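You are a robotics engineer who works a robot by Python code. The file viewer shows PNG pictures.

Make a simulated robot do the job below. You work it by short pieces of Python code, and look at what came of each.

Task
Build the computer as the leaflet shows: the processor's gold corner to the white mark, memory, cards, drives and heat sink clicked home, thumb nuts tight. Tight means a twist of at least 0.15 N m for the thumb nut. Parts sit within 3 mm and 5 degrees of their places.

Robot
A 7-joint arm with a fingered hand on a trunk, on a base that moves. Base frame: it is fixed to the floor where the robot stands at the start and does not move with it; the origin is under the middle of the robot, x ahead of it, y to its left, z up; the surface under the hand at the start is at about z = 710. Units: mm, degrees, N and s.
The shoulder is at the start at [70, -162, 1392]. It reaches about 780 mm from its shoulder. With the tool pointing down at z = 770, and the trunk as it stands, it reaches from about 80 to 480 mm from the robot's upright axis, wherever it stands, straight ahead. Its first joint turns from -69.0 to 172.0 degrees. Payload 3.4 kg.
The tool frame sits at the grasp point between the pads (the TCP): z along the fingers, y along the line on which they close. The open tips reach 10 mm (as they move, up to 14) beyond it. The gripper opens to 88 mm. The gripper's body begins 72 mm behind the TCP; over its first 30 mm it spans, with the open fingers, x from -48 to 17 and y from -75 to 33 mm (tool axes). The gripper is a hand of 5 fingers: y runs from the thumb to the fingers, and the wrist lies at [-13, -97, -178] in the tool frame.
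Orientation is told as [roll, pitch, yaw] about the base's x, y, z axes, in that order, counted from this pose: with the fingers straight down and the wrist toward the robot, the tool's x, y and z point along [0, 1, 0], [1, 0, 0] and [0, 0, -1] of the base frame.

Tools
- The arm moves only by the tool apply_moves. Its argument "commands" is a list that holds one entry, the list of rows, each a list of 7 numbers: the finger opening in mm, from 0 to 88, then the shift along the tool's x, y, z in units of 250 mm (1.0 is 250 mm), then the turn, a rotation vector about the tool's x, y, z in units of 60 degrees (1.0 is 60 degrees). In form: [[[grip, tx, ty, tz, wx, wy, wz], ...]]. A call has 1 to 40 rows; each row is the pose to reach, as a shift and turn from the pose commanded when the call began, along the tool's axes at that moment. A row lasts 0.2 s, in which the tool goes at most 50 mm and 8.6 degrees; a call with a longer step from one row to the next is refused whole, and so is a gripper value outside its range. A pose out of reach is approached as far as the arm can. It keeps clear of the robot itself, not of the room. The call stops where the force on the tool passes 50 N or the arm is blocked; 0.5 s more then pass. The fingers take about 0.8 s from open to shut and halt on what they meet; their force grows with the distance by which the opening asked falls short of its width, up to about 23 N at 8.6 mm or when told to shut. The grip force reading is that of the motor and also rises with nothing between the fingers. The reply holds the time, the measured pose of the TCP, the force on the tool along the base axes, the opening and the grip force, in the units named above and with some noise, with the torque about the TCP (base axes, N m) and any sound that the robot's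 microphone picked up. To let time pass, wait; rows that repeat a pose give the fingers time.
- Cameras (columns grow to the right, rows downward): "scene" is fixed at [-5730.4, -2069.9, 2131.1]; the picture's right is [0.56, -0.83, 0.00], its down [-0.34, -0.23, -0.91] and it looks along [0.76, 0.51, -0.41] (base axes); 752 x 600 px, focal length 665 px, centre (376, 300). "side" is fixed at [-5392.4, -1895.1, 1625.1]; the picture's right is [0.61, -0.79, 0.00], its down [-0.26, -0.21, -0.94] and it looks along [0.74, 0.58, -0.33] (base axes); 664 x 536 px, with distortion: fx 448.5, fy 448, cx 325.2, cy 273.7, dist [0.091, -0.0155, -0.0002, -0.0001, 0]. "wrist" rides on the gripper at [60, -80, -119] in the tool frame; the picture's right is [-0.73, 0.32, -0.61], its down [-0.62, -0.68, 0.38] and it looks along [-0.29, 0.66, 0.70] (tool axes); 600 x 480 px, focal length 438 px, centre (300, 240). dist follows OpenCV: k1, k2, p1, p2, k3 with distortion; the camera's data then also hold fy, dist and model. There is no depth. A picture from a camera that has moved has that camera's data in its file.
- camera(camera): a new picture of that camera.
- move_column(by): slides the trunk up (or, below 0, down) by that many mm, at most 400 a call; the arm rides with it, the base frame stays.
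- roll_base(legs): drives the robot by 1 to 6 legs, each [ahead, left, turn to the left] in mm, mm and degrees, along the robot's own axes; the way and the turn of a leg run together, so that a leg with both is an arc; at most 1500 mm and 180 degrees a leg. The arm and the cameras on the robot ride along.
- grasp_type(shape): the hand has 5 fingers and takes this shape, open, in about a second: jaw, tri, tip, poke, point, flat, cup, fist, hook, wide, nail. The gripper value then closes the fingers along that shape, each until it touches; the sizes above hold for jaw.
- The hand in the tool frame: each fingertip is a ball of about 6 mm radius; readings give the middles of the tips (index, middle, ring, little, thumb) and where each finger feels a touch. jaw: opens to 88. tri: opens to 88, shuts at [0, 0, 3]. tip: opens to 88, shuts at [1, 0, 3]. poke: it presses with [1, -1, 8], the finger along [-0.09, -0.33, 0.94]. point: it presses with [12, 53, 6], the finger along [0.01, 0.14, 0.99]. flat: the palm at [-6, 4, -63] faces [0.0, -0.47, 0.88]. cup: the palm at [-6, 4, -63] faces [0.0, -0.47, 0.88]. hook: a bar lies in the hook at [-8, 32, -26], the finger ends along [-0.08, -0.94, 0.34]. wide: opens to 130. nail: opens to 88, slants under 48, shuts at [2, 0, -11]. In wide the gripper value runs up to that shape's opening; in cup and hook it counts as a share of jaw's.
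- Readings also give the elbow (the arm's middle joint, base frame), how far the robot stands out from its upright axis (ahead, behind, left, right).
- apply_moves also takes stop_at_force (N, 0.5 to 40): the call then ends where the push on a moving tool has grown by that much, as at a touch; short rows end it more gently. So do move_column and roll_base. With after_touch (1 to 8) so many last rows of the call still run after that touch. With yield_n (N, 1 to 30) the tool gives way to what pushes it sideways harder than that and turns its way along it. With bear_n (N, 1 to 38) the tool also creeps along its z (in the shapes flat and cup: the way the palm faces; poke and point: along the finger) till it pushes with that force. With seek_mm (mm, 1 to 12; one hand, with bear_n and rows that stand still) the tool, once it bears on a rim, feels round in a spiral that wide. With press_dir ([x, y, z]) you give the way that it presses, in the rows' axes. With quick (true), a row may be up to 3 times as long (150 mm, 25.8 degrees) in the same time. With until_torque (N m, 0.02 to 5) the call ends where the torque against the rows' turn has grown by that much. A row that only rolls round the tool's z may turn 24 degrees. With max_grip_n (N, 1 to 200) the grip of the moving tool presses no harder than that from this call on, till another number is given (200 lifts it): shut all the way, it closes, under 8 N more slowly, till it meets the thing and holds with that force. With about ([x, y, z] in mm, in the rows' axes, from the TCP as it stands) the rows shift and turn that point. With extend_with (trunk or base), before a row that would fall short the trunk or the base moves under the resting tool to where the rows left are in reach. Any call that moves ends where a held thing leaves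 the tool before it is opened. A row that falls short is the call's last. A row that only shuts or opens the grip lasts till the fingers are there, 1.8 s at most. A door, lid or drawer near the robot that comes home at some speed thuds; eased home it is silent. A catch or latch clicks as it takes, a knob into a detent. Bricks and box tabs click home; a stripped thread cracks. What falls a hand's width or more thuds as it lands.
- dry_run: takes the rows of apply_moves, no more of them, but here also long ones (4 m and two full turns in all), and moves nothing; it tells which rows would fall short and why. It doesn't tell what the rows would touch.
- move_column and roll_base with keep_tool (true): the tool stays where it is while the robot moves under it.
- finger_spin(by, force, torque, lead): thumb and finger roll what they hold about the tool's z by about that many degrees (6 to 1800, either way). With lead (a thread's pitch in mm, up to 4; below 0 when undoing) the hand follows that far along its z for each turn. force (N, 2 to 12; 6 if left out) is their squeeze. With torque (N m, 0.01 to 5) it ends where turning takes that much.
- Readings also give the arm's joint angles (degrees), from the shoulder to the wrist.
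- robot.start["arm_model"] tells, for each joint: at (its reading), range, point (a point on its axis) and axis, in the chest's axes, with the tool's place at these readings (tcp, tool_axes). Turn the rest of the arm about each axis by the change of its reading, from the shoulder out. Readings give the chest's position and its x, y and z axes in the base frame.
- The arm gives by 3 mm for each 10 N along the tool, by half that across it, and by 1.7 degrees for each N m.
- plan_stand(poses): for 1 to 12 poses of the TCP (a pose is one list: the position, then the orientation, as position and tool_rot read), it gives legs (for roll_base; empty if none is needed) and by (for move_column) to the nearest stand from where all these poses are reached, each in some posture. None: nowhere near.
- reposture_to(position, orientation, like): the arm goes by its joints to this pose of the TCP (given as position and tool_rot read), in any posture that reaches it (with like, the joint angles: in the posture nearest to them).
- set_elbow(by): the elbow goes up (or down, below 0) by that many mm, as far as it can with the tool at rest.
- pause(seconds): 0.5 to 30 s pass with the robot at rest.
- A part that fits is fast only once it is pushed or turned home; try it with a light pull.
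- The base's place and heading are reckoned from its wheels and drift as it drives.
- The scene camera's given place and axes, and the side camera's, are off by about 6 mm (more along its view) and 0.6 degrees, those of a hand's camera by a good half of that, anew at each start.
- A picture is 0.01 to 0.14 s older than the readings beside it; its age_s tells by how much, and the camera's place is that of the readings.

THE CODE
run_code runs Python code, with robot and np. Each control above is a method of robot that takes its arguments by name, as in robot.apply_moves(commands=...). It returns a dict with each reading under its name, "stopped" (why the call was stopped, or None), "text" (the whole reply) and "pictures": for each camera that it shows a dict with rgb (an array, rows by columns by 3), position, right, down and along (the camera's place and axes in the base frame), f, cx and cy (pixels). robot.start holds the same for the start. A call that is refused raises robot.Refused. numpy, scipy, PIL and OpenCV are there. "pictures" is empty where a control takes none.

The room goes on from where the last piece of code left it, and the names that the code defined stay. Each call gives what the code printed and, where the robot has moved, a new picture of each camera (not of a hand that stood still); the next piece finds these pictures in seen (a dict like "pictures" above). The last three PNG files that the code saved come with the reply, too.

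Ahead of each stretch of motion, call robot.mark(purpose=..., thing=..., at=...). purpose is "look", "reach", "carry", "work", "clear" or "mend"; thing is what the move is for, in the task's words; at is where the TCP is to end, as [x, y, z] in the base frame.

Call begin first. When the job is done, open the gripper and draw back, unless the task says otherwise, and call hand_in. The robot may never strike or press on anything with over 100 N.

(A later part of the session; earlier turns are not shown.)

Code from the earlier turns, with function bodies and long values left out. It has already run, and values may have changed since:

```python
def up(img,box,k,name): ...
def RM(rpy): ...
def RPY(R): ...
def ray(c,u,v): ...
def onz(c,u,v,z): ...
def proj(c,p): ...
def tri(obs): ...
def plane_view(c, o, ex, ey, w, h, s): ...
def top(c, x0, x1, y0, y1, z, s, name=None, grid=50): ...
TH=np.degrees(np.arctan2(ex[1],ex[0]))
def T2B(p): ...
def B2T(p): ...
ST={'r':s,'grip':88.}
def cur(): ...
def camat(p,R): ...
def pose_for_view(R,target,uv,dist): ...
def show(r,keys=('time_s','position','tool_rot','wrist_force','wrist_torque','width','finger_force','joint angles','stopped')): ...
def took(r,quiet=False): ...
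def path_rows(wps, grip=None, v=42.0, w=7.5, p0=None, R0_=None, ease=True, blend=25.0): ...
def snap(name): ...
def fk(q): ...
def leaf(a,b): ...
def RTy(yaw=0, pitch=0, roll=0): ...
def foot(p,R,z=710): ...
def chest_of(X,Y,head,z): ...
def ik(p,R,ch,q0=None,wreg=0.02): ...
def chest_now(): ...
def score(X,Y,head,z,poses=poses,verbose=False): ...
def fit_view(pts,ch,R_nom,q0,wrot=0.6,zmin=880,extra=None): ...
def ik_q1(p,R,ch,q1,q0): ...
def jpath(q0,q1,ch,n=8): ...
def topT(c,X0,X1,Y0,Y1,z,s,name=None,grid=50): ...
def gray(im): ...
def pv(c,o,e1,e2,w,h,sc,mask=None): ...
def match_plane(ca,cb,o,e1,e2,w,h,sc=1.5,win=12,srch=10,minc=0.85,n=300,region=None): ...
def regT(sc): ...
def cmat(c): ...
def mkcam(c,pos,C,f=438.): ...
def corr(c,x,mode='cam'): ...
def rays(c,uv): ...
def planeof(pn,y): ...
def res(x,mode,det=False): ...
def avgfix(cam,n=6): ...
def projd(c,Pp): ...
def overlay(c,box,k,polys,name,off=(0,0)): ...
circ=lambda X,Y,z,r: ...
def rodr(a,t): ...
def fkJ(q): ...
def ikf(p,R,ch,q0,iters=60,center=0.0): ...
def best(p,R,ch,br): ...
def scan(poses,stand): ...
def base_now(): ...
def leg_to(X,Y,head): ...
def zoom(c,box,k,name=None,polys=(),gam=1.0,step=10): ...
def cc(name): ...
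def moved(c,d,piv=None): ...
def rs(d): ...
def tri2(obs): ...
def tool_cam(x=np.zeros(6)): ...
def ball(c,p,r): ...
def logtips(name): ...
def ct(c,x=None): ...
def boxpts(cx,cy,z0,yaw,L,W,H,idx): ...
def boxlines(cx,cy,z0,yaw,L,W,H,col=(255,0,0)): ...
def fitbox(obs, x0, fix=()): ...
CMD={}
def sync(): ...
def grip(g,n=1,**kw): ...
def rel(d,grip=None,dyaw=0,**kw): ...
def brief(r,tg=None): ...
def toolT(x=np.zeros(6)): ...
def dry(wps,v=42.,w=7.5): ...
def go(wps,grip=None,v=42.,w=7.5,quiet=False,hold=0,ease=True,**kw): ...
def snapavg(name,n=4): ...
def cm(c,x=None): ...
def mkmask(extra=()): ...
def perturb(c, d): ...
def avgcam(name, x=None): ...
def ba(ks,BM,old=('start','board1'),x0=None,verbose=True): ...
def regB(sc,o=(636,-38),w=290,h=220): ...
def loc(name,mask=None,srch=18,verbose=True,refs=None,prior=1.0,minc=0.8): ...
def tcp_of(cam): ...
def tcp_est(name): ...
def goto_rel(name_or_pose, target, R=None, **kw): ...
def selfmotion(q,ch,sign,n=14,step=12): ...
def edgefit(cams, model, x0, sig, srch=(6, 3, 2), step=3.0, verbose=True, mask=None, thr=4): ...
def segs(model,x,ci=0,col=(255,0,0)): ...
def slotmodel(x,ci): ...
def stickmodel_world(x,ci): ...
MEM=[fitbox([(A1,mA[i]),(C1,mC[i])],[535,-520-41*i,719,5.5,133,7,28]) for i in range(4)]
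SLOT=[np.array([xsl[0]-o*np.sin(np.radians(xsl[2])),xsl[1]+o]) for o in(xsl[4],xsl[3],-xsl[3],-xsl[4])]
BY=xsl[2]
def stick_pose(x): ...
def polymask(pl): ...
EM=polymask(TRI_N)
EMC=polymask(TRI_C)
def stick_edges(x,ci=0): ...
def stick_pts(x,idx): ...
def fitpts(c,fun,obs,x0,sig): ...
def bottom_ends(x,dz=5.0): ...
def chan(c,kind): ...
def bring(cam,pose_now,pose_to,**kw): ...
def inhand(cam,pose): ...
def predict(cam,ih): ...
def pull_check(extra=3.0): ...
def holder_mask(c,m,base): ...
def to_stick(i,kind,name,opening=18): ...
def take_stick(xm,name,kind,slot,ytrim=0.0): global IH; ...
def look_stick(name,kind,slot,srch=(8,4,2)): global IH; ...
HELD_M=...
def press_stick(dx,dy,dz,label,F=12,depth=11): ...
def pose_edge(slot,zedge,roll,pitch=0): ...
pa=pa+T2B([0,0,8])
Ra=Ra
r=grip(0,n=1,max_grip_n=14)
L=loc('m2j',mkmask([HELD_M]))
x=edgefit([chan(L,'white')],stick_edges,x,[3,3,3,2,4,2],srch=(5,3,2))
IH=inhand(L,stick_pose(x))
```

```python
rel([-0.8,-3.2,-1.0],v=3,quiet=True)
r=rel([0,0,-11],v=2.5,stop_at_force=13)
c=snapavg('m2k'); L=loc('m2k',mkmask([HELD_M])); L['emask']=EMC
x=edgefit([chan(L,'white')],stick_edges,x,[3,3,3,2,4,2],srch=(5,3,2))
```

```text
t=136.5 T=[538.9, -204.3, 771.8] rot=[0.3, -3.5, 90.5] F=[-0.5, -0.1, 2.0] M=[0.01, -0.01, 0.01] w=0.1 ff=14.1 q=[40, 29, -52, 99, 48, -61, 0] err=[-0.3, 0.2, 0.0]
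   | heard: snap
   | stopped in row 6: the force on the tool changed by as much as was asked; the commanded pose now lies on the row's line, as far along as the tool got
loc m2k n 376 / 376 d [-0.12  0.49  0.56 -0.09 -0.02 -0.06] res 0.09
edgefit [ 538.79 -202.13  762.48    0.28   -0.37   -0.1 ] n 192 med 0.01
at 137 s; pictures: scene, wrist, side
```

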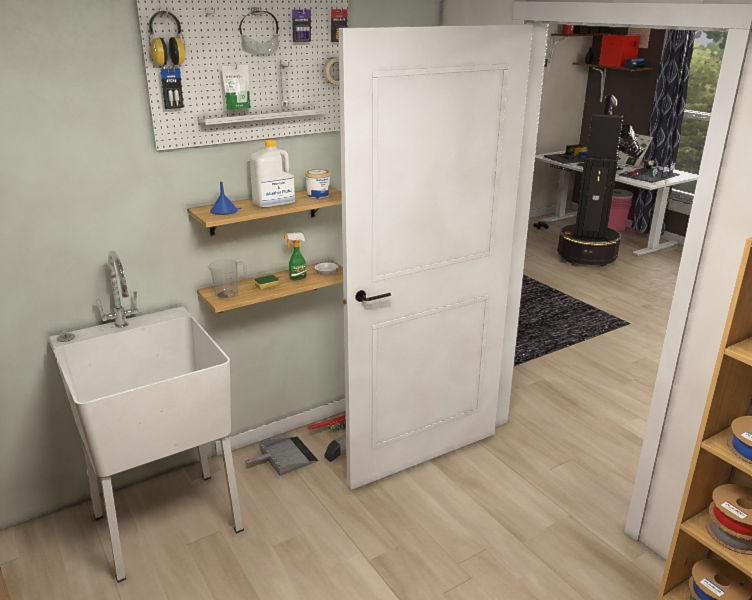

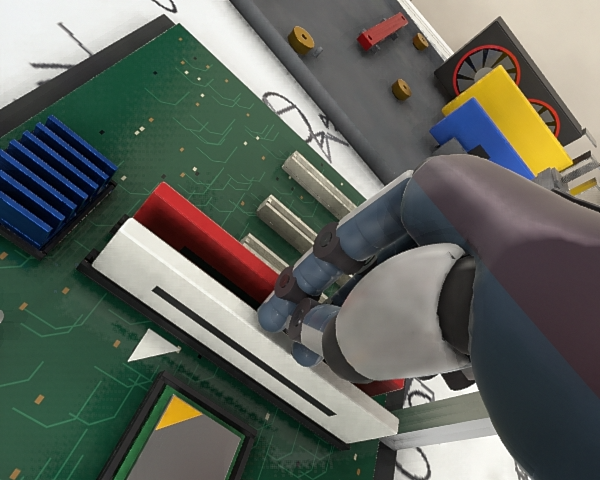

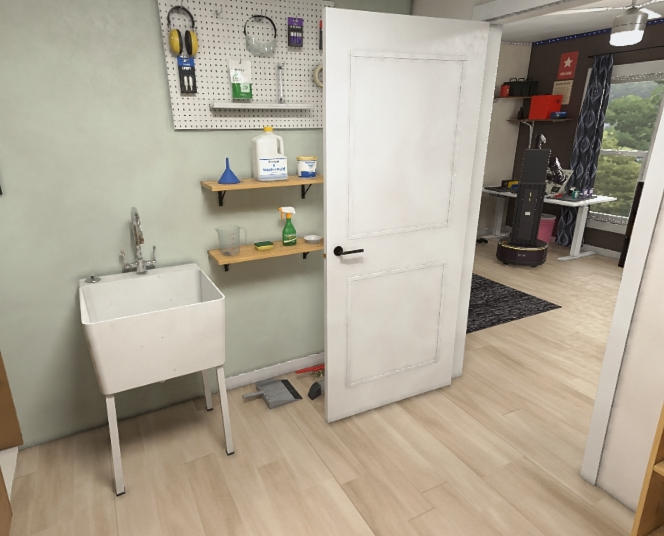

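```python
def to_stick(i,kind,name,first=None):
    m=MEM[i]; p=CMD['p'].copy(); t=B2T(p)
    robot.mark(purpose='reach',thing=f'memory stick ({kind})',at=T2B([m[0],m[1],747]).tolist())
    go([(p+[0,0,20],None,ST['grip'] if first is None else first),(T2B([t[0],t[1]-40,805]),RTy(92),24),(T2B([m[0]+3,m[1]+35,800]),RTy(95.5),24),(T2B([m[0]+3,m[1],772]),RTy(95.5),24)],hold=2)
    c=snapavg(name); C=avgcam(name); C['emask']=holder_mask(C,m,EM)
    x=edgefit([chan(C,kind)],stick_edges,[m[0]+0.7,m[1]+0.5,749.7,m[3],-1,0],[3,3,0.7,1.0,3,0.2],srch=(6,3,2))
    zoom(C,(60,180,420,470),3,'a.png',gam=0.7,polys=segs(stick_edges,x,col=(0,255,255)))
    print(B2T(tcp_est(name)[0]).round(2),c['tips'][[0,1,4]].tolist()); return x
xm=to_stick(1,'red','m1a',first=8)
```

```text
t=139.9 T=[541.1, -564.2, 771.5] rot=[-0.2, 0.1, 95.3] F=[0.1, 0.1, 0.1] M=[0.0, -0.01, -0.03] w=24.9 ff=0.1 q=[6, 100, -57, 126, 109, -11, -56] err=[-2.3, -0.3, -0.5]
   | mean force: [0.01, -0.05, 0.03]
edgefit [ 541.   -562.68  749.76    5.48   -3.06   -0.06] n 83 med 0.09
[ 541.4 -563.7  771.8] [[6.2, 17.6, 2.9], [-6.9, 17.6, 3.2], [0.3, -18.5, 2.1]]
at 140 s; pictures: scene, wrist, side, a.png
```

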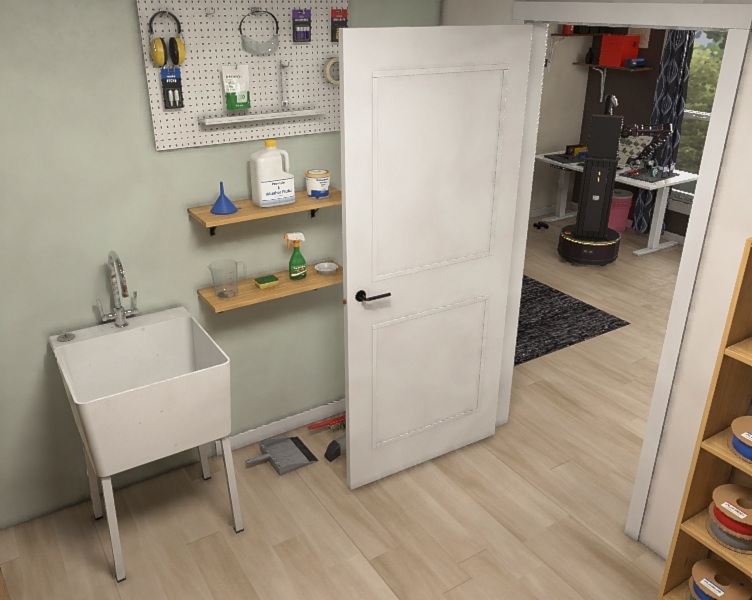

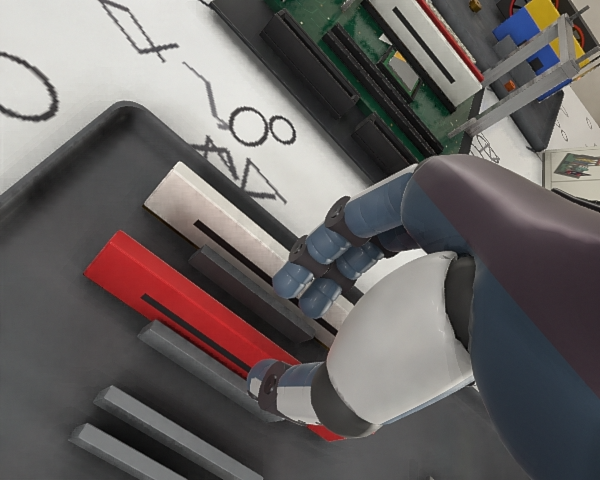

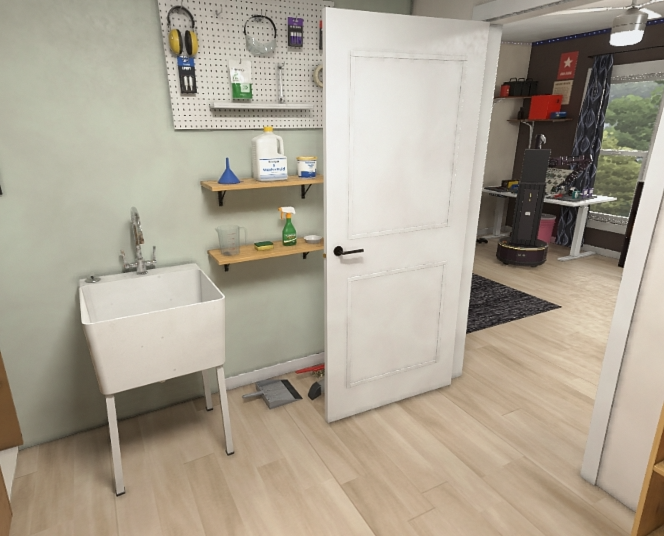

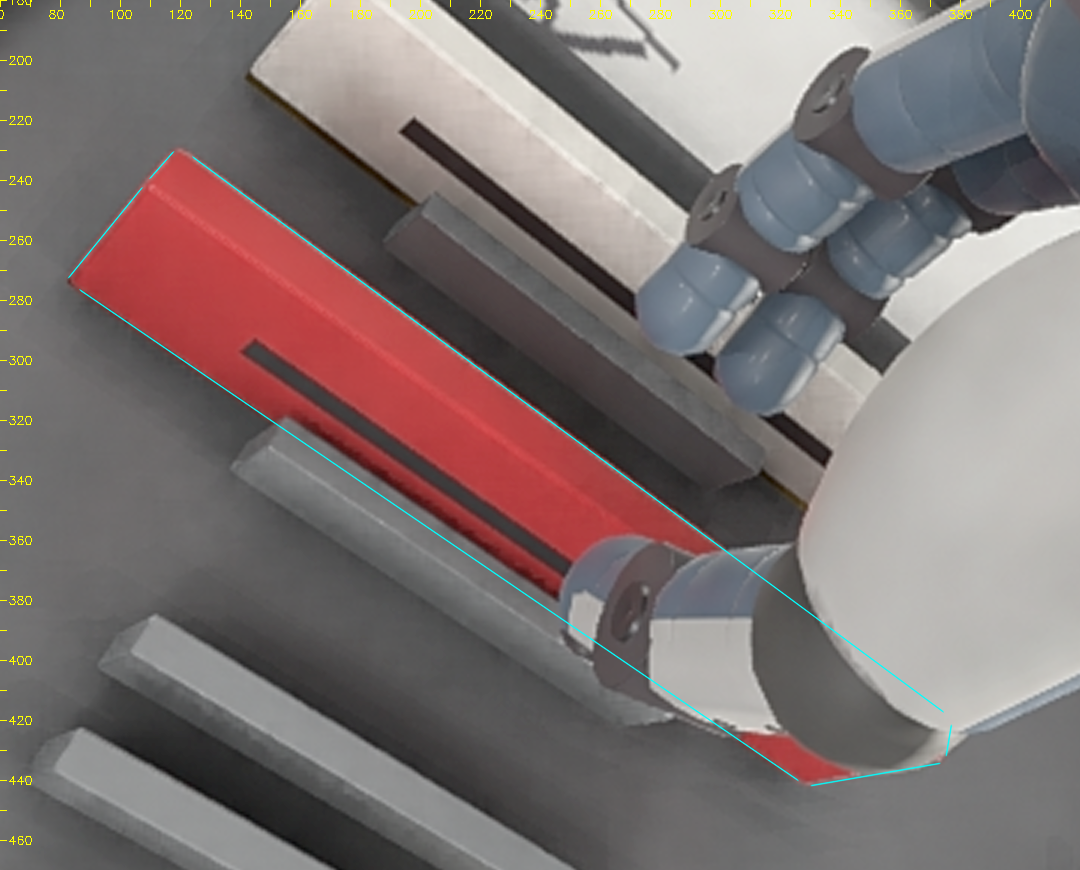

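```python
def take_stick(xm,name,kind,slot,dz=-1.2,zend=776):
    global IH
    o,R=stick_pose(xm); bot=o+R@np.array([0,0,-34])
    goto_rel(name,[bot[0]-0.5,bot[1]-0.5,xm[2]+dz],RTy(90+xm[3]),grip=17,v=8,stop_at_force=3,hold=1)
    r=grip(0,n=2,max_grip_n=12)
    if not(r['finger_force']>8): raise RuntimeError('no grip')
    c=snapavg(name+'g'); C=avgcam(name+'g'); C['emask']=holder_mask(C,[xm[0],xm[1],0,xm[3]],EMC)
    x=edgefit([chan(C,kind)],stick_edges,xm,[3,3,1.5,2,5,1],srch=(7,4,2)); IH=inhand(C,stick_pose(x)); print('in hand',IH[0].round(2))
    p=CMD['p'].copy(); t=B2T(p)
    robot.mark(purpose='carry',thing=f'memory stick ({kind})',at=T2B([*slot,760]).tolist())
    go([(p+[0,0,18],None)],v=14,quiet=True)
    Rs=RTy(90.3)
    go([(p+[0,0,45],None),(T2B([t[0],t[1]+40,812]),RTy(94)),(T2B([slot[0],slot[1]-30,815]),Rs),(T2B([slot[0],slot[1]-1,805]),Rs),(T2B([slot[0],slot[1]-1,zend]),Rs)],v=32,hold=3)
take_stick(xm,'m1a','red',SLOT[3])
L,x=look_stick('m1b','red',SLOT[3],srch=(10,5,2))
```

```text
t=141.6 T=[540.0, -565.1, 748.8] rot=[0.1, -0.2, 95.1] F=[-0.3, 0.3, -0.2] M=[-0.01, -0.03, 0.01] w=17.0 ff=0.1 q=[6, 96, -59, 122, 110, -11, -60] err=[-2.6, 0.1, 0.0]
t=142.9 T=[540.2, -565.0, 748.8] rot=[0.1, -0.2, 95.1] F=[-0.1, 0.3, -0.9] M=[0.02, -0.05, 0.02] w=1.4 ff=11.7 q=[6, 96, -59, 122, 110, -11, -60]
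   | mean force: [-0.11, -0.01, 0.33]
   | touch: [[7.9, 2.8, 3.8], [-8.8, 1.6, 3.4], -, -, [-0.1, -5.8, 2.0]]
edgefit [ 541.46 -565.18  749.57    5.48   -0.24   -0.19] n 138 med 0.07
in hand [-0.7  -0.59 -0.93]
t=147.3 T=[538.1, -308.8, 773.5] rot=[0.2, 0.2, 90.0] F=[0.9, 0.3, -0.7] M=[-0.02, 0.0, 0.0] w=1.4 ff=12.0 q=[29, 45, -45, 116, 52, -64, 1] err=[-0.8, -0.3, -2.5]
   | mean force: [0.35, 0.05, -0.42]
   | touch: [[8.0, 2.0, 3.1], [-7.1, 1.5, 2.7], -, -, [1.6, -4.6, 3.4]]
loc m1b n 282 / 282 d [ 0.59  0.22  0.32 -0.04  0.04 -0.  ] res 0.08
edgefit [ 539.38 -308.7   775.8     2.38   -2.58    0.03] n 198 med 0.23
ends rel slot [[0.53, -5.19, 9.88], [0.41, -0.29, 9.81]]
at 147 s; pictures: scene, wrist, side, a.png
```

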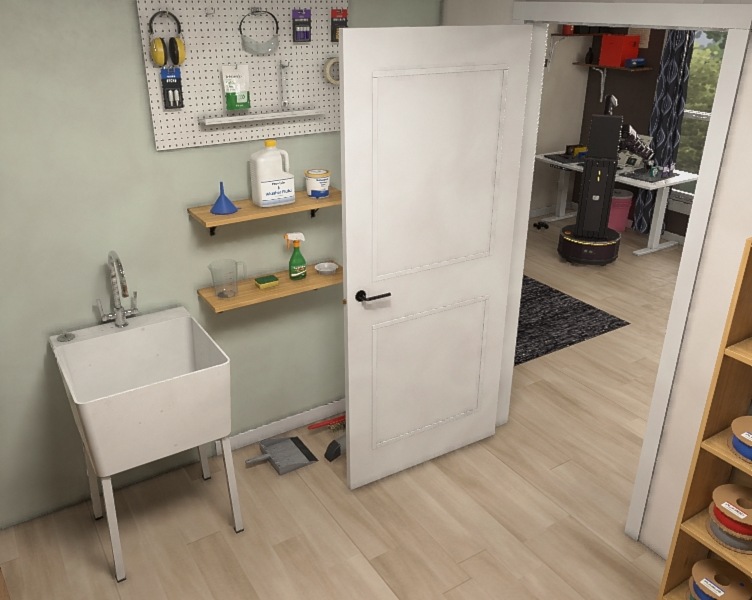

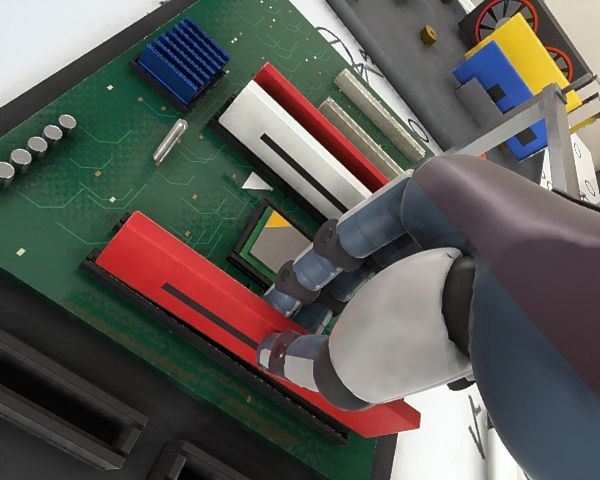

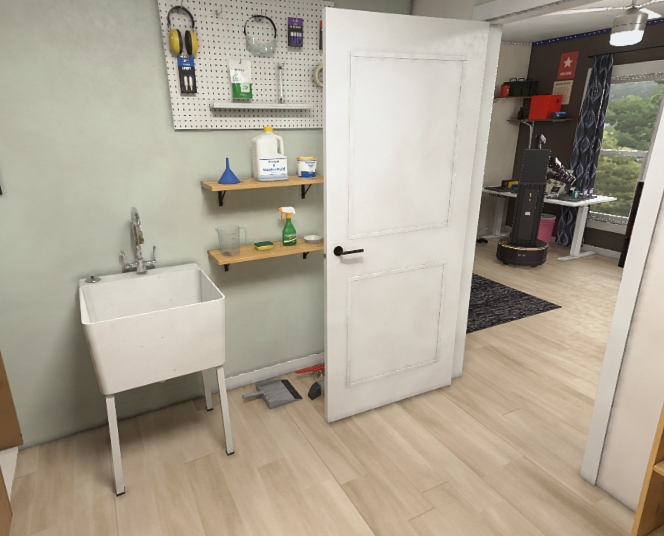

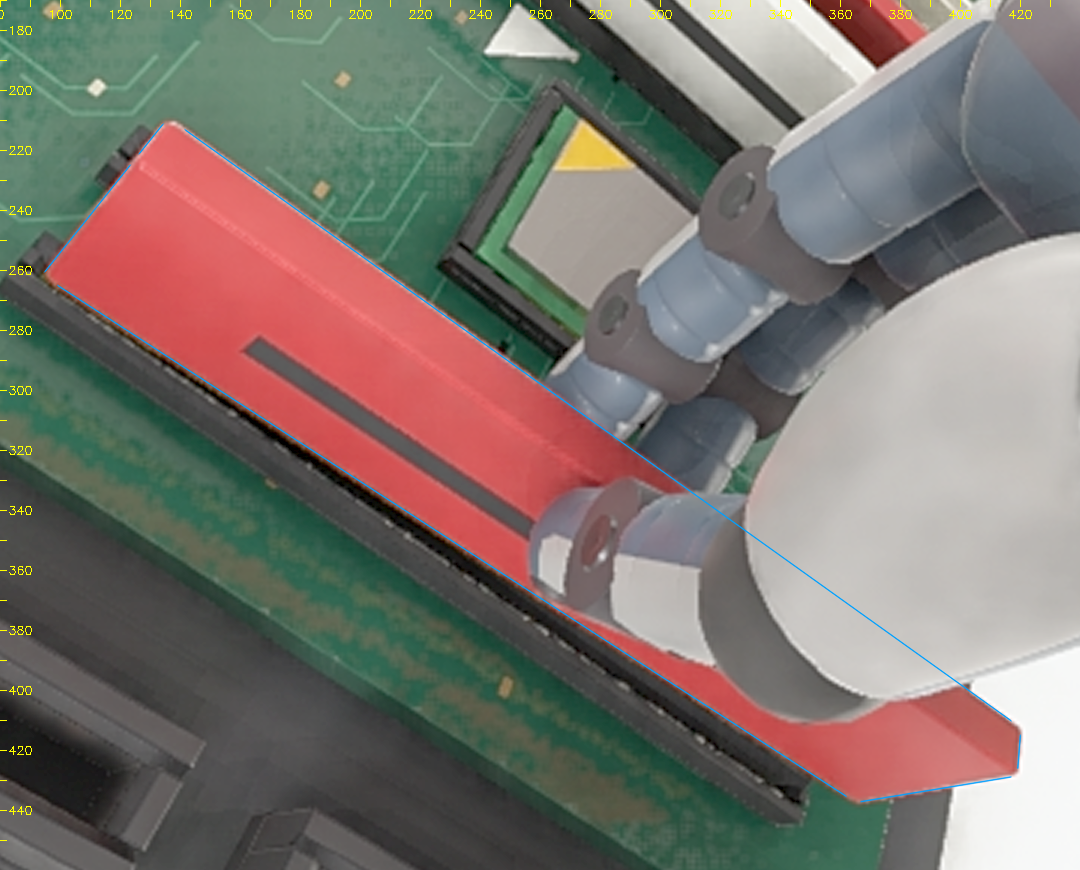

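```python
robot.mark(purpose="carry",thing="memory (second red stick)",at=[float(v) for v in T2B(np.array([*SLOT[3],766.5]))])
bring(L,stick_pose(x),stick_pose([*SLOT[3],769.0,BY,0,0]),v=5,w=1.5,hold=2)
L,x=look_stick('r3b','red',SLOT[3])
print(x)
```

```text
t=148.6 T=[537.6, -308.1, 767.7] rot=[0.1, -2.4, 87.8] F=[-0.0, -0.7, -0.9] M=[0.02, -0.0, -0.02] w=1.4 ff=11.5 q=[26, 45, -44, 116, 49, -60, 3] err=[-1.0, -0.8, -1.5]
   | mean force: [0.56, -0.12, -0.79]
   | touch: [[7.9, 2.4, 2.7], [-7.0, 2.3, 3.4], -, -, [0.9, -5.1, 3.0]]
loc r3b n 251 / 251 d [ 0.42 -0.    0.75  0.    0.06 -0.01] res 0.07
edgefit [ 538.67 -307.92  768.65    0.08   -0.19   -0.08] n 199 med 0.18
ends rel slot [[-0.24, -0.32, 2.58], [-0.24, -0.72, 2.76]]
[ 538.66999472 -307.91501987  768.65398571    0.08292852   -0.19090542   -0.07757196]
at 149 s; pictures: scene, wrist, side, a.png
```

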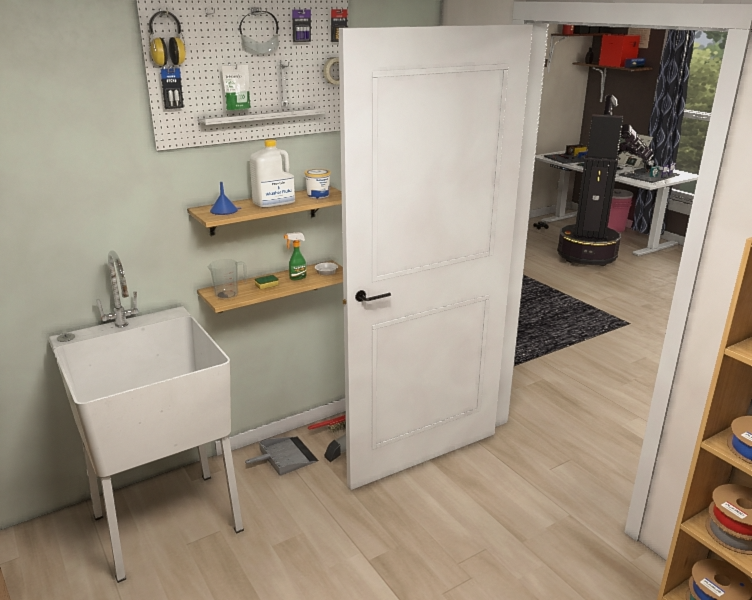

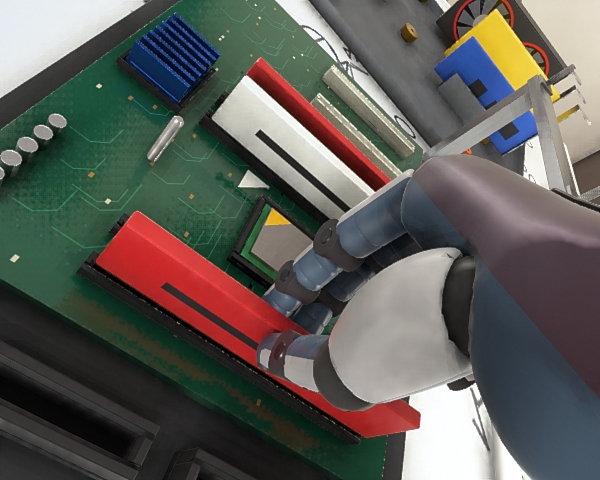

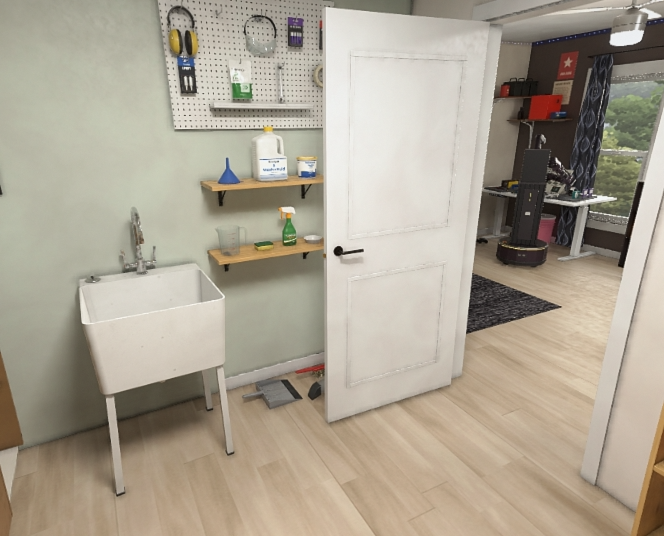

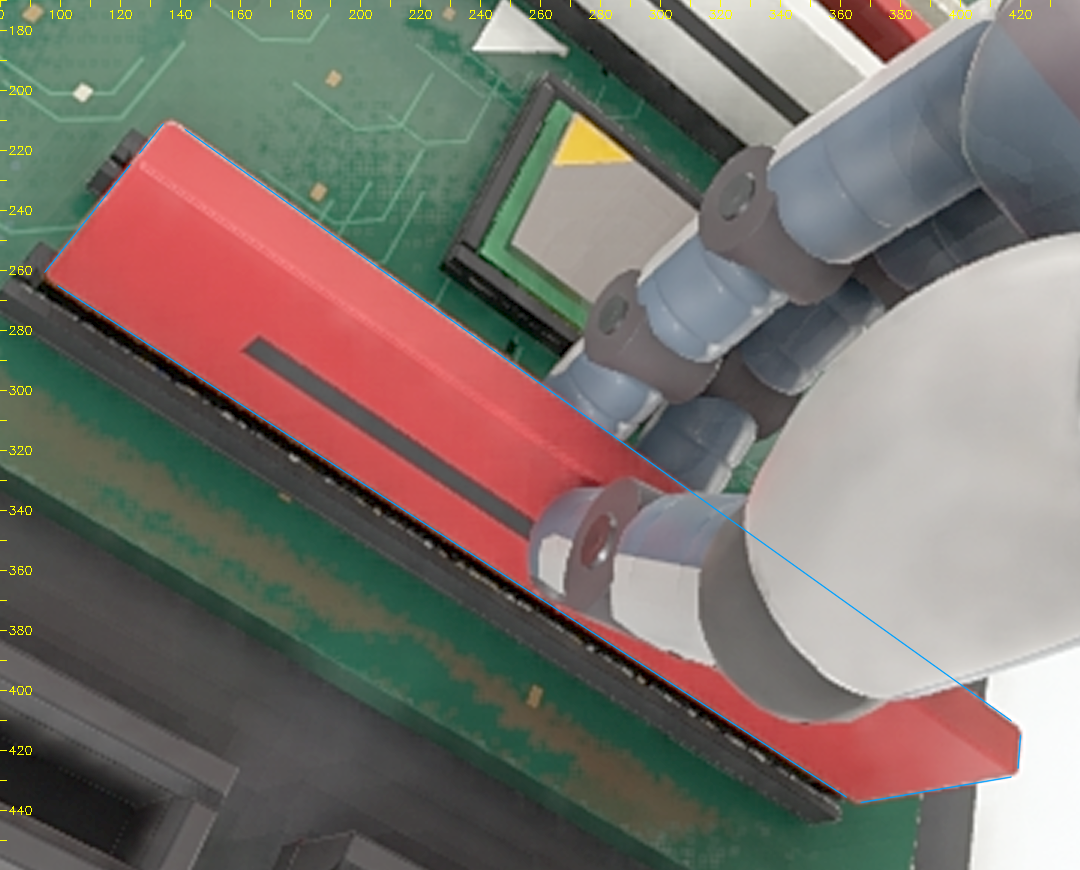

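```python
r=press_stick(0.4,0.5,-2.5,'memory (second red stick)')
print(r['text'][-400:])
L,x=look_stick('r3c','red',SLOT[3])
```

```text
t=150.7 T=[538.3, -306.9, 760.5] rot=[-0.1, -2.8, 87.8] F=[-0.1, -1.7, 8.3] M=[-0.02, 0.04, 0.02] w=1.2 ff=12.0 q=[26, 44, -45, 115, 48, -59, 2] err=[-0.7, -0.1, 4.8]
   | touch: [[7.4, 0.7, 2.1], [-5.7, 2.3, 3.3], -, -, [0.8, -4.8, 3.3]]
   | heard: snap
 [25.8, 44.5, -44.8, 114.7, 48.3, -58.7, 2.1]
elbow: [213.2, -823.9, 916.1]
joints allow a turn about the tool's z of: [40.0, -190.0]
trunk travel left (down, up): [-603.0, 337.0]
robot x, y, heading: [-76.7, -533.1, 16.8]
stands out: [488.0, 261.0, 261.0, 440.0]
chest position: [-76.6, -533.4, 1115.5]
chest axes: [[0.957, 0.29, 0.0007], [-0.29, 0.957, 0.0016], [-0.0002, -0.0017, 1.0]]
heard: snap
loc r3c n 239 / 239 d [ 1.08  0.65  0.32 -0.09  0.15  0.05] res 0.09
edgefit [ 539.37 -307.3   762.33    0.03   -0.13   -0.02] n 201 med 0.22
ends rel slot [[0.42, 0.39, -3.68], [0.42, -0.12, -3.63]]
at 151 s; pictures: scene, wrist, side, a.png
```

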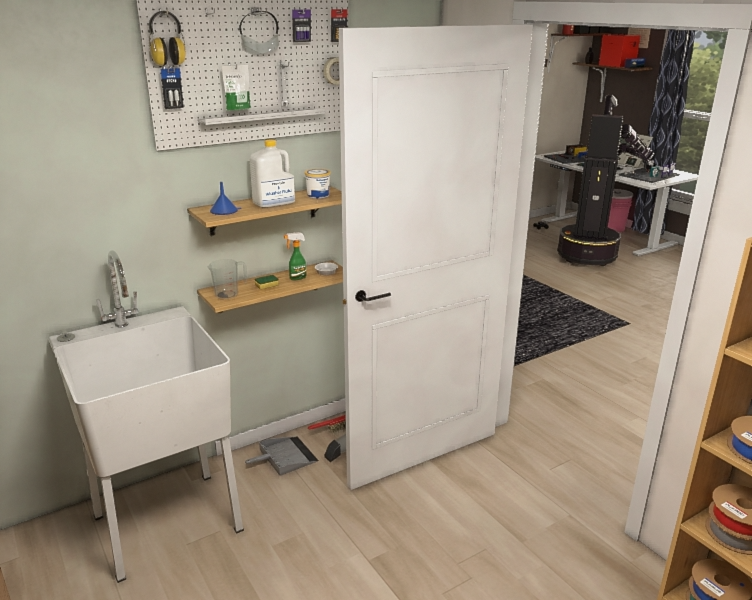

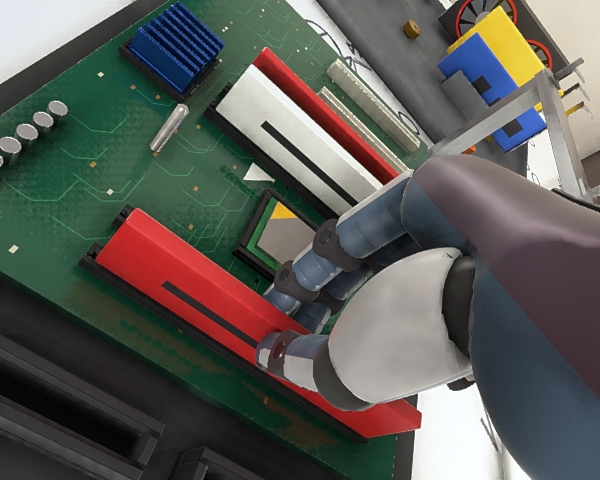

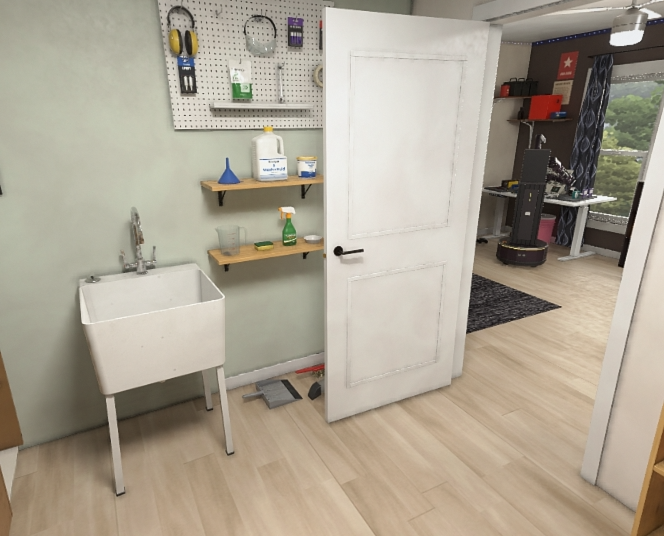

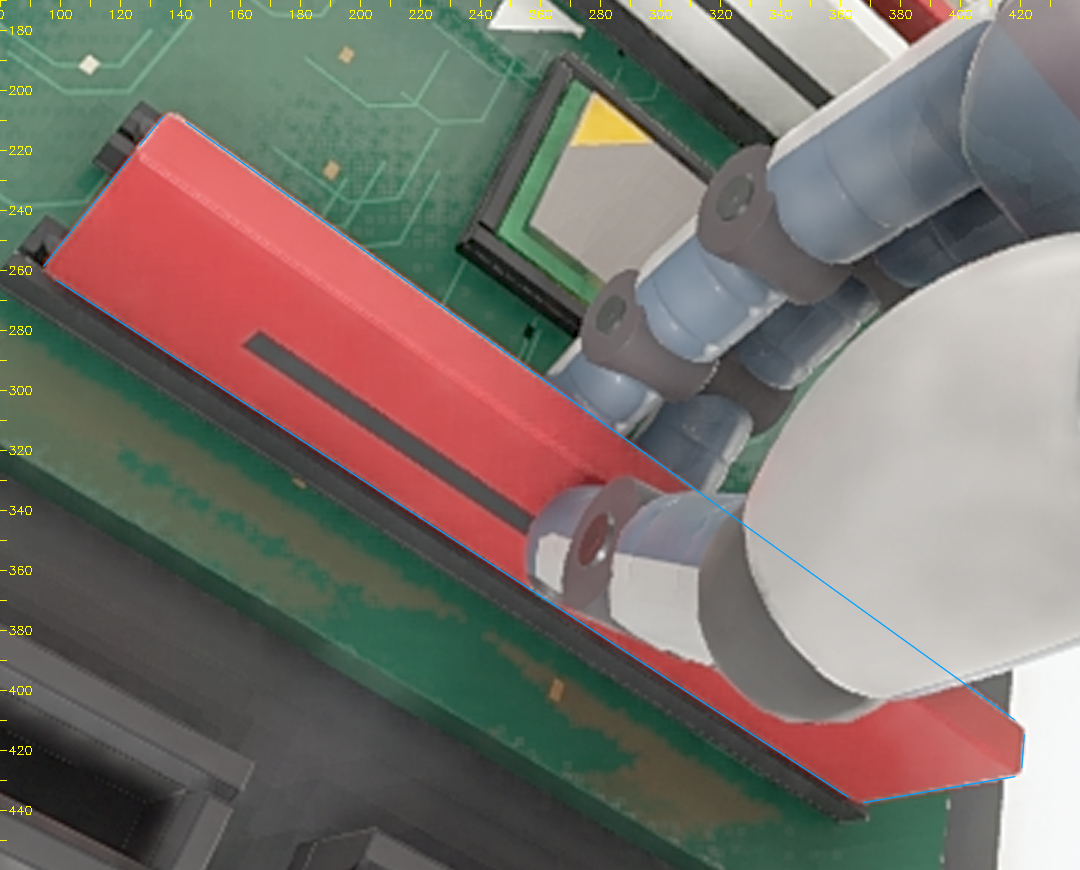

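```python
r=pull_check(1.2)
L,x=look_stick('r3d','red',SLOT[3])
if x[2]<762.9:
    robot.mark(purpose='clear',thing='memory (second red stick)',at=(CMD['p']+[0,0,20]).tolist())
    grip(18)
    xm=to_stick(0,'white','w0a'); print(xm)
```

```text
t=151.6 T=[537.9, -307.1, 760.2] rot=[0.1, -2.5, 87.8] F=[0.5, 0.0, -1.0] M=[0.01, 0.04, 0.02] w=1.1 ff=12.1 q=[26, 44, -45, 115, 48, -59, 2] err=[-1.1, -0.3, -1.5]
   | mean force: [0.68, -0.09, -0.08]
   | touch: [[7.9, 1.0, 3.5], [-6.8, 1.4, 3.1], -, -, [0.5, -5.8, 3.3]]
loc r3d n 238 / 239 d [ 1.13  0.34  0.4  -0.05  0.06 -0.05] res 0.09
edgefit [ 539.29 -307.27  762.26   -0.05   -0.14   -0.13] n 199 med 0.23
ends rel slot [[0.41, 0.51, -3.87], [0.41, -0.19, -3.58]]
t=152.9 T=[537.6, -307.0, 760.4] rot=[0.1, -2.5, 87.8] F=[-0.2, -0.6, -0.8] M=[0.02, -0.0, 0.01] w=18.6 ff=0.0 q=[26, 44, -45, 115, 48, -59, 2]
   | mean force: [0.26, -0.17, -0.13]
t=155.7 T=[536.7, -520.7, 770.2] rot=[0.1, 0.2, 95.1] F=[1.0, -1.1, -0.4] M=[-0.01, 0.05, -0.01] w=23.1 ff=0.0 q=[0, 92, -43, 128, 79, -20, -23] err=[-2.5, 1.5, -1.8]
   | mean force: [-0.17, -0.19, 0.0]
edgefit [ 536.96 -520.32  749.28    5.52   -3.32   -0.  ] n 90 med 0.0
[ 537.75 -519.99  770.6 ] [[8.3, 18.8, 2.9], [-7.2, 18.5, 3.2], [-0.2, -19.2, 2.6]]
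[ 536.95625834 -520.31503591  749.27932047    5.5194642    -3.31832031   -0.00239579]
at 156 s; pictures: scene, wrist, side, a.png
```

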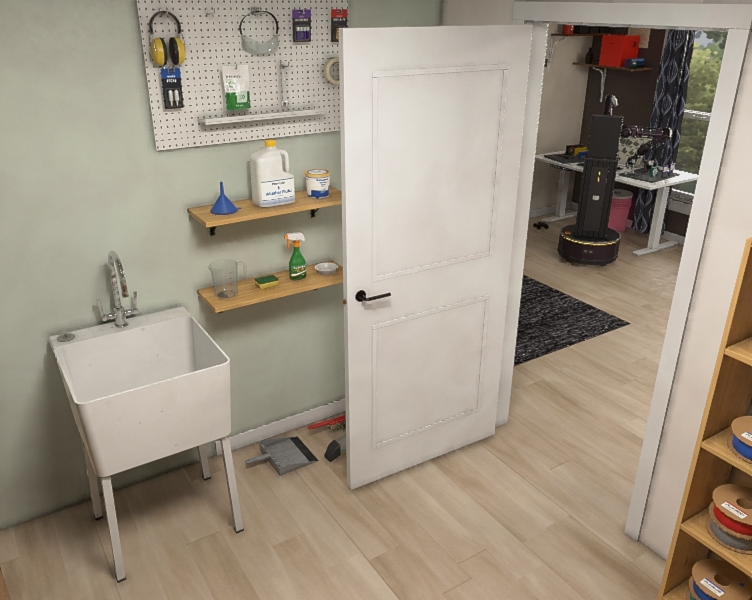

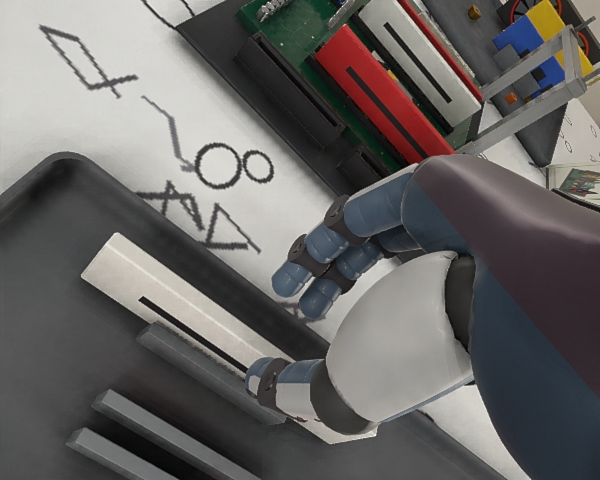

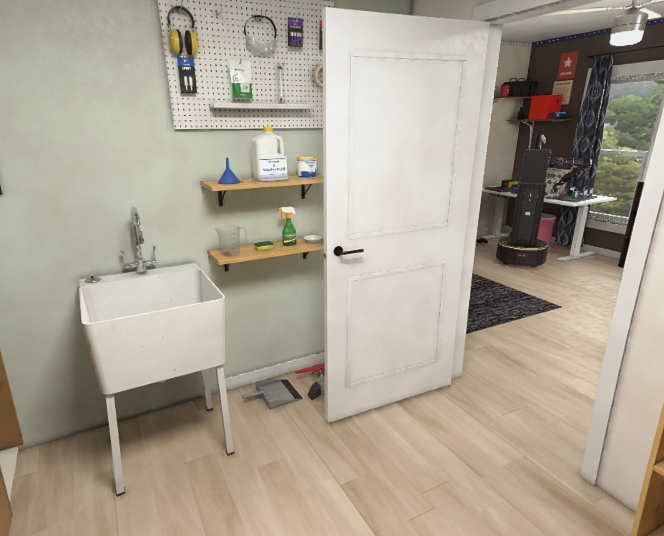

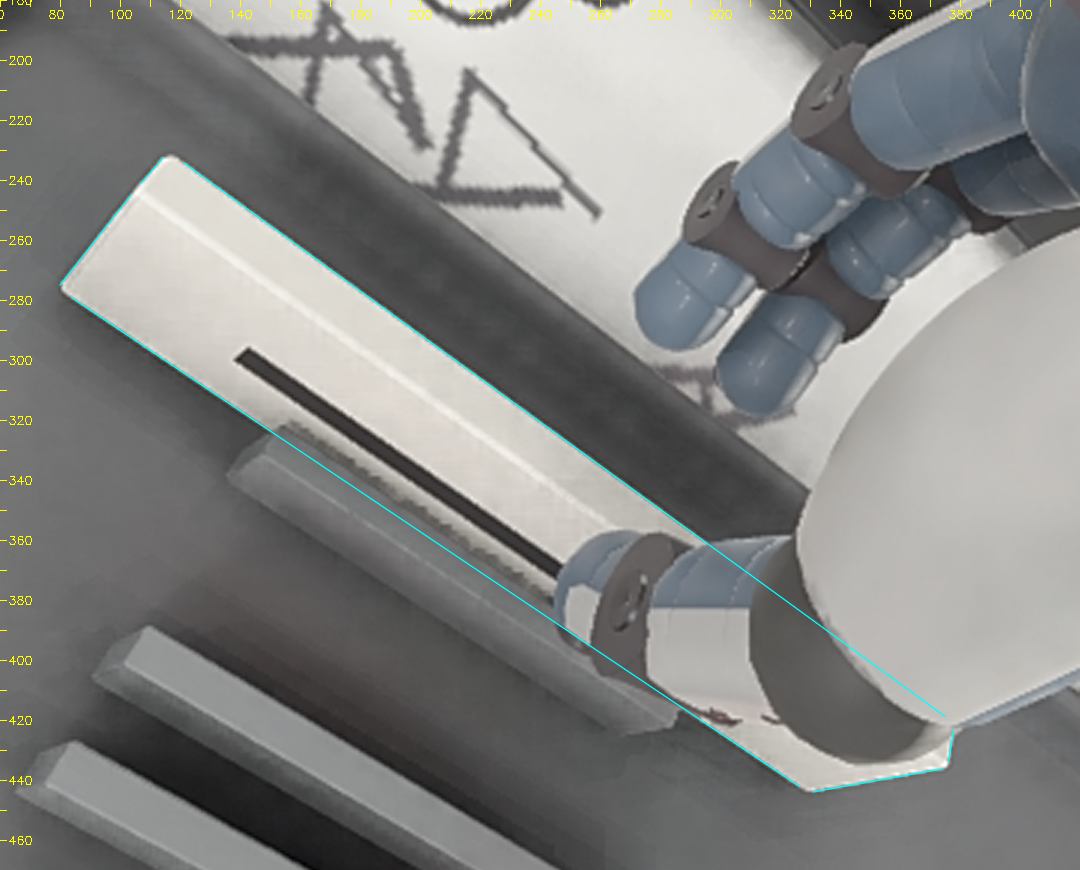

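```python
take_stick(xm,'w0a','white',SLOT[2],dz=-1.0)
L,x=look_stick('w0b','white',SLOT[2])
print(x)
```

```text
t=157.4 T=[537.2, -526.1, 748.2] rot=[0.2, 0.3, 95.6] F=[-0.5, -0.0, 0.8] M=[-0.01, 0.02, 0.01] w=16.9 ff=0.0 q=[-2, 90, -44, 124, 79, -19, -27] err=[-1.0, -1.1, -1.5]
t=159.1 T=[537.3, -525.7, 748.3] rot=[0.2, 0.3, 95.6] F=[0.4, 0.3, -0.1] M=[0.04, -0.04, -0.01] w=4.1 ff=11.8 q=[-2, 90, -44, 124, 79, -19, -27]
   | mean force: [0.0, 0.59, 0.09]
   | touch: [[8.1, 4.0, 2.5], [-7.7, 3.5, 2.7], -, -, [-0.3, -2.7, 2.1]]
edgefit [ 538.73 -524.55  749.62    5.54    0.88   -0.08] n 136 med 0.03
in hand [-1.01  0.44 -1.11]
t=163.4 T=[535.2, -286.8, 777.7] rot=[0.1, 0.1, 90.3] F=[-0.3, -1.0, 0.3] M=[-0.04, 0.01, -0.03] w=4.6 ff=12.0 q=[34, 42, -49, 113, 51, -64, 3] err=[-3.7, 0.7, 1.7]
   | mean force: [0.12, -0.31, -0.49]
   | touch: [[7.4, 2.9, 3.0], [-8.4, 2.4, 3.1], -, -, [-0.9, -4.1, 1.7]]
loc w0b n 315 / 315 d [ 0.98  0.38 -0.04 -0.05  0.16 -0.03] res 0.08
edgefit [ 538.15 -284.64  778.19   -0.73   -2.62    0.05] n 201 med 0.01
ends rel slot [[-0.76, 1.42, 12.3], [-0.77, -0.85, 12.19]]
[ 538.14896178 -284.63803749  778.19416147   -0.73083309   -2.61888608    0.04517311]
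at 163 s; pictures: scene, wrist, side, a.png
```

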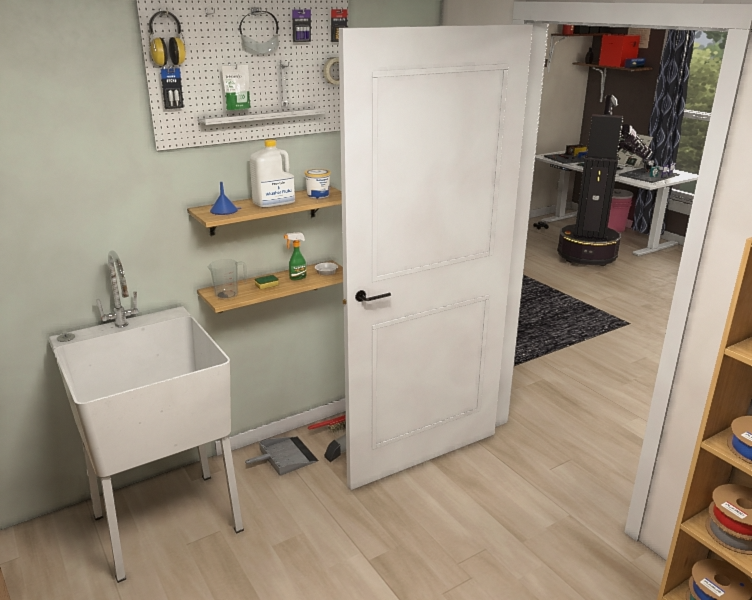

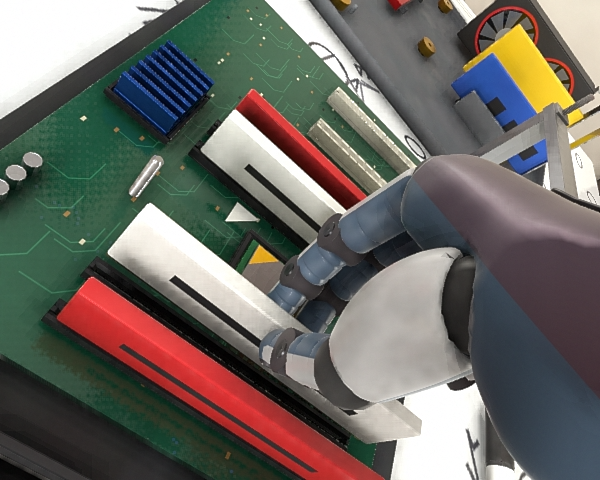

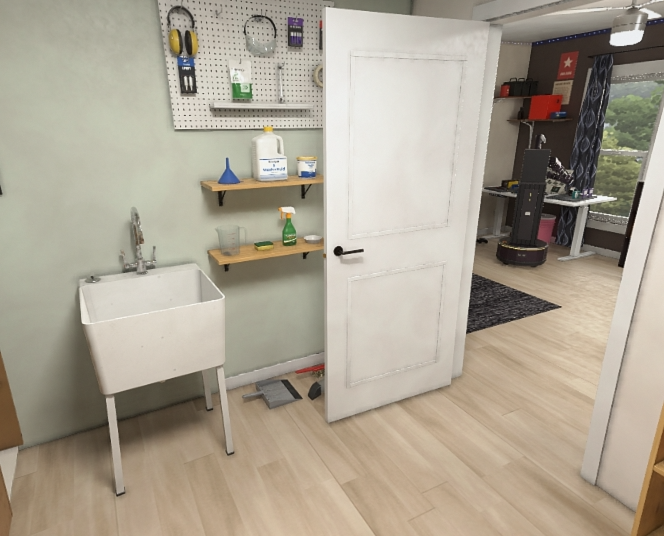

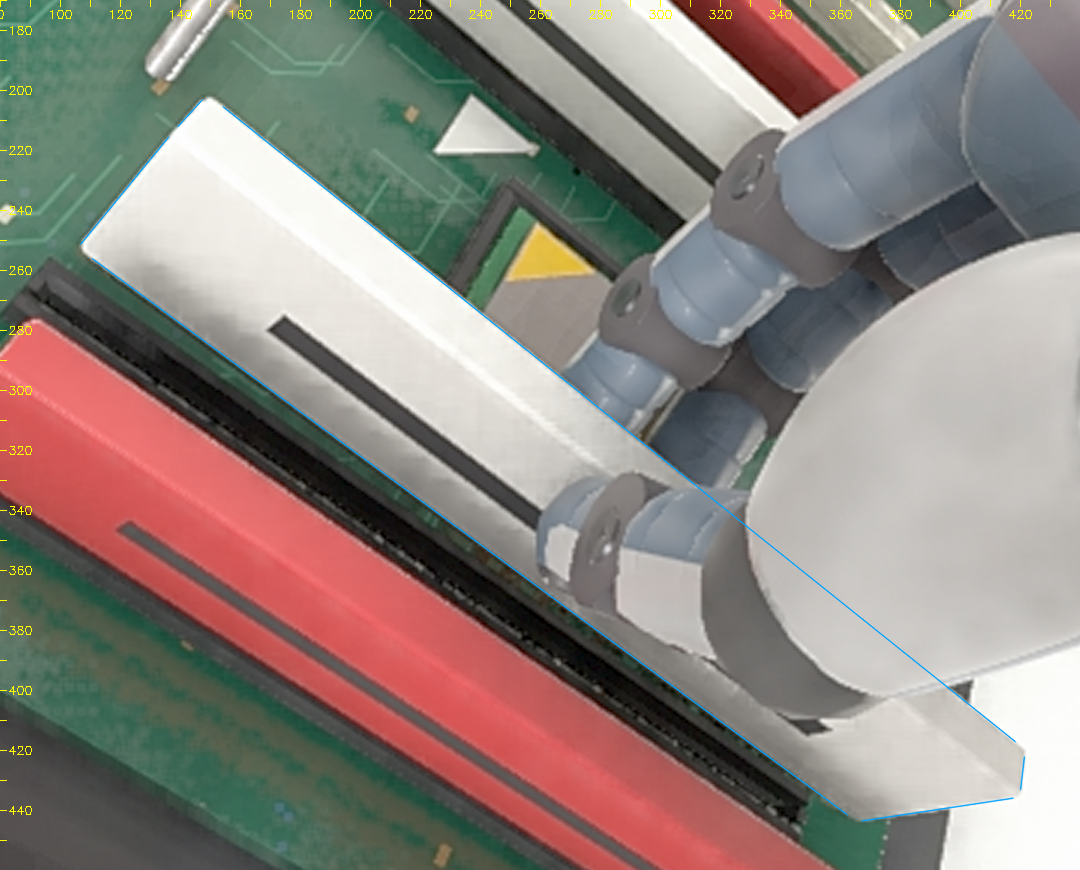

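```python
bring(L,stick_pose(x),stick_pose([SLOT[2][0]+0.4,SLOT[2][1],769.0,BY,0,0]),v=5,w=1.5,hold=2)
L,x=look_stick('w0c','white',SLOT[2])
print(x)
```

```text
t=164.5 T=[538.2, -288.7, 768.4] rot=[0.0, -2.6, 90.9] F=[0.1, 0.3, -0.3] M=[-0.0, 0.01, -0.05] w=4.6 ff=11.7 q=[31, 43, -49, 112, 51, -59, 0] err=[-1.8, 0.6, 1.6]
   | mean force: [0.09, -0.16, -0.16]
   | touch: [[7.4, 3.5, 3.5], [-7.9, 2.8, 2.3], -, -, [0.2, -4.2, 2.6]]
loc w0c n 304 / 304 d [ 0.4  -0.39  0.54 -0.11  0.07 -0.01] res 0.08
edgefit [ 540.5  -286.69  767.03   -0.73    0.62   -1.52] n 197 med 0.03
ends rel slot [[2.58, 1.3, -0.68], [2.53, -0.97, 2.81]]
[ 540.50386611 -286.68856461  767.03451373   -0.7291493     0.62434678   -1.51605409]
at 165 s; pictures: scene, wrist, side, a.png
```

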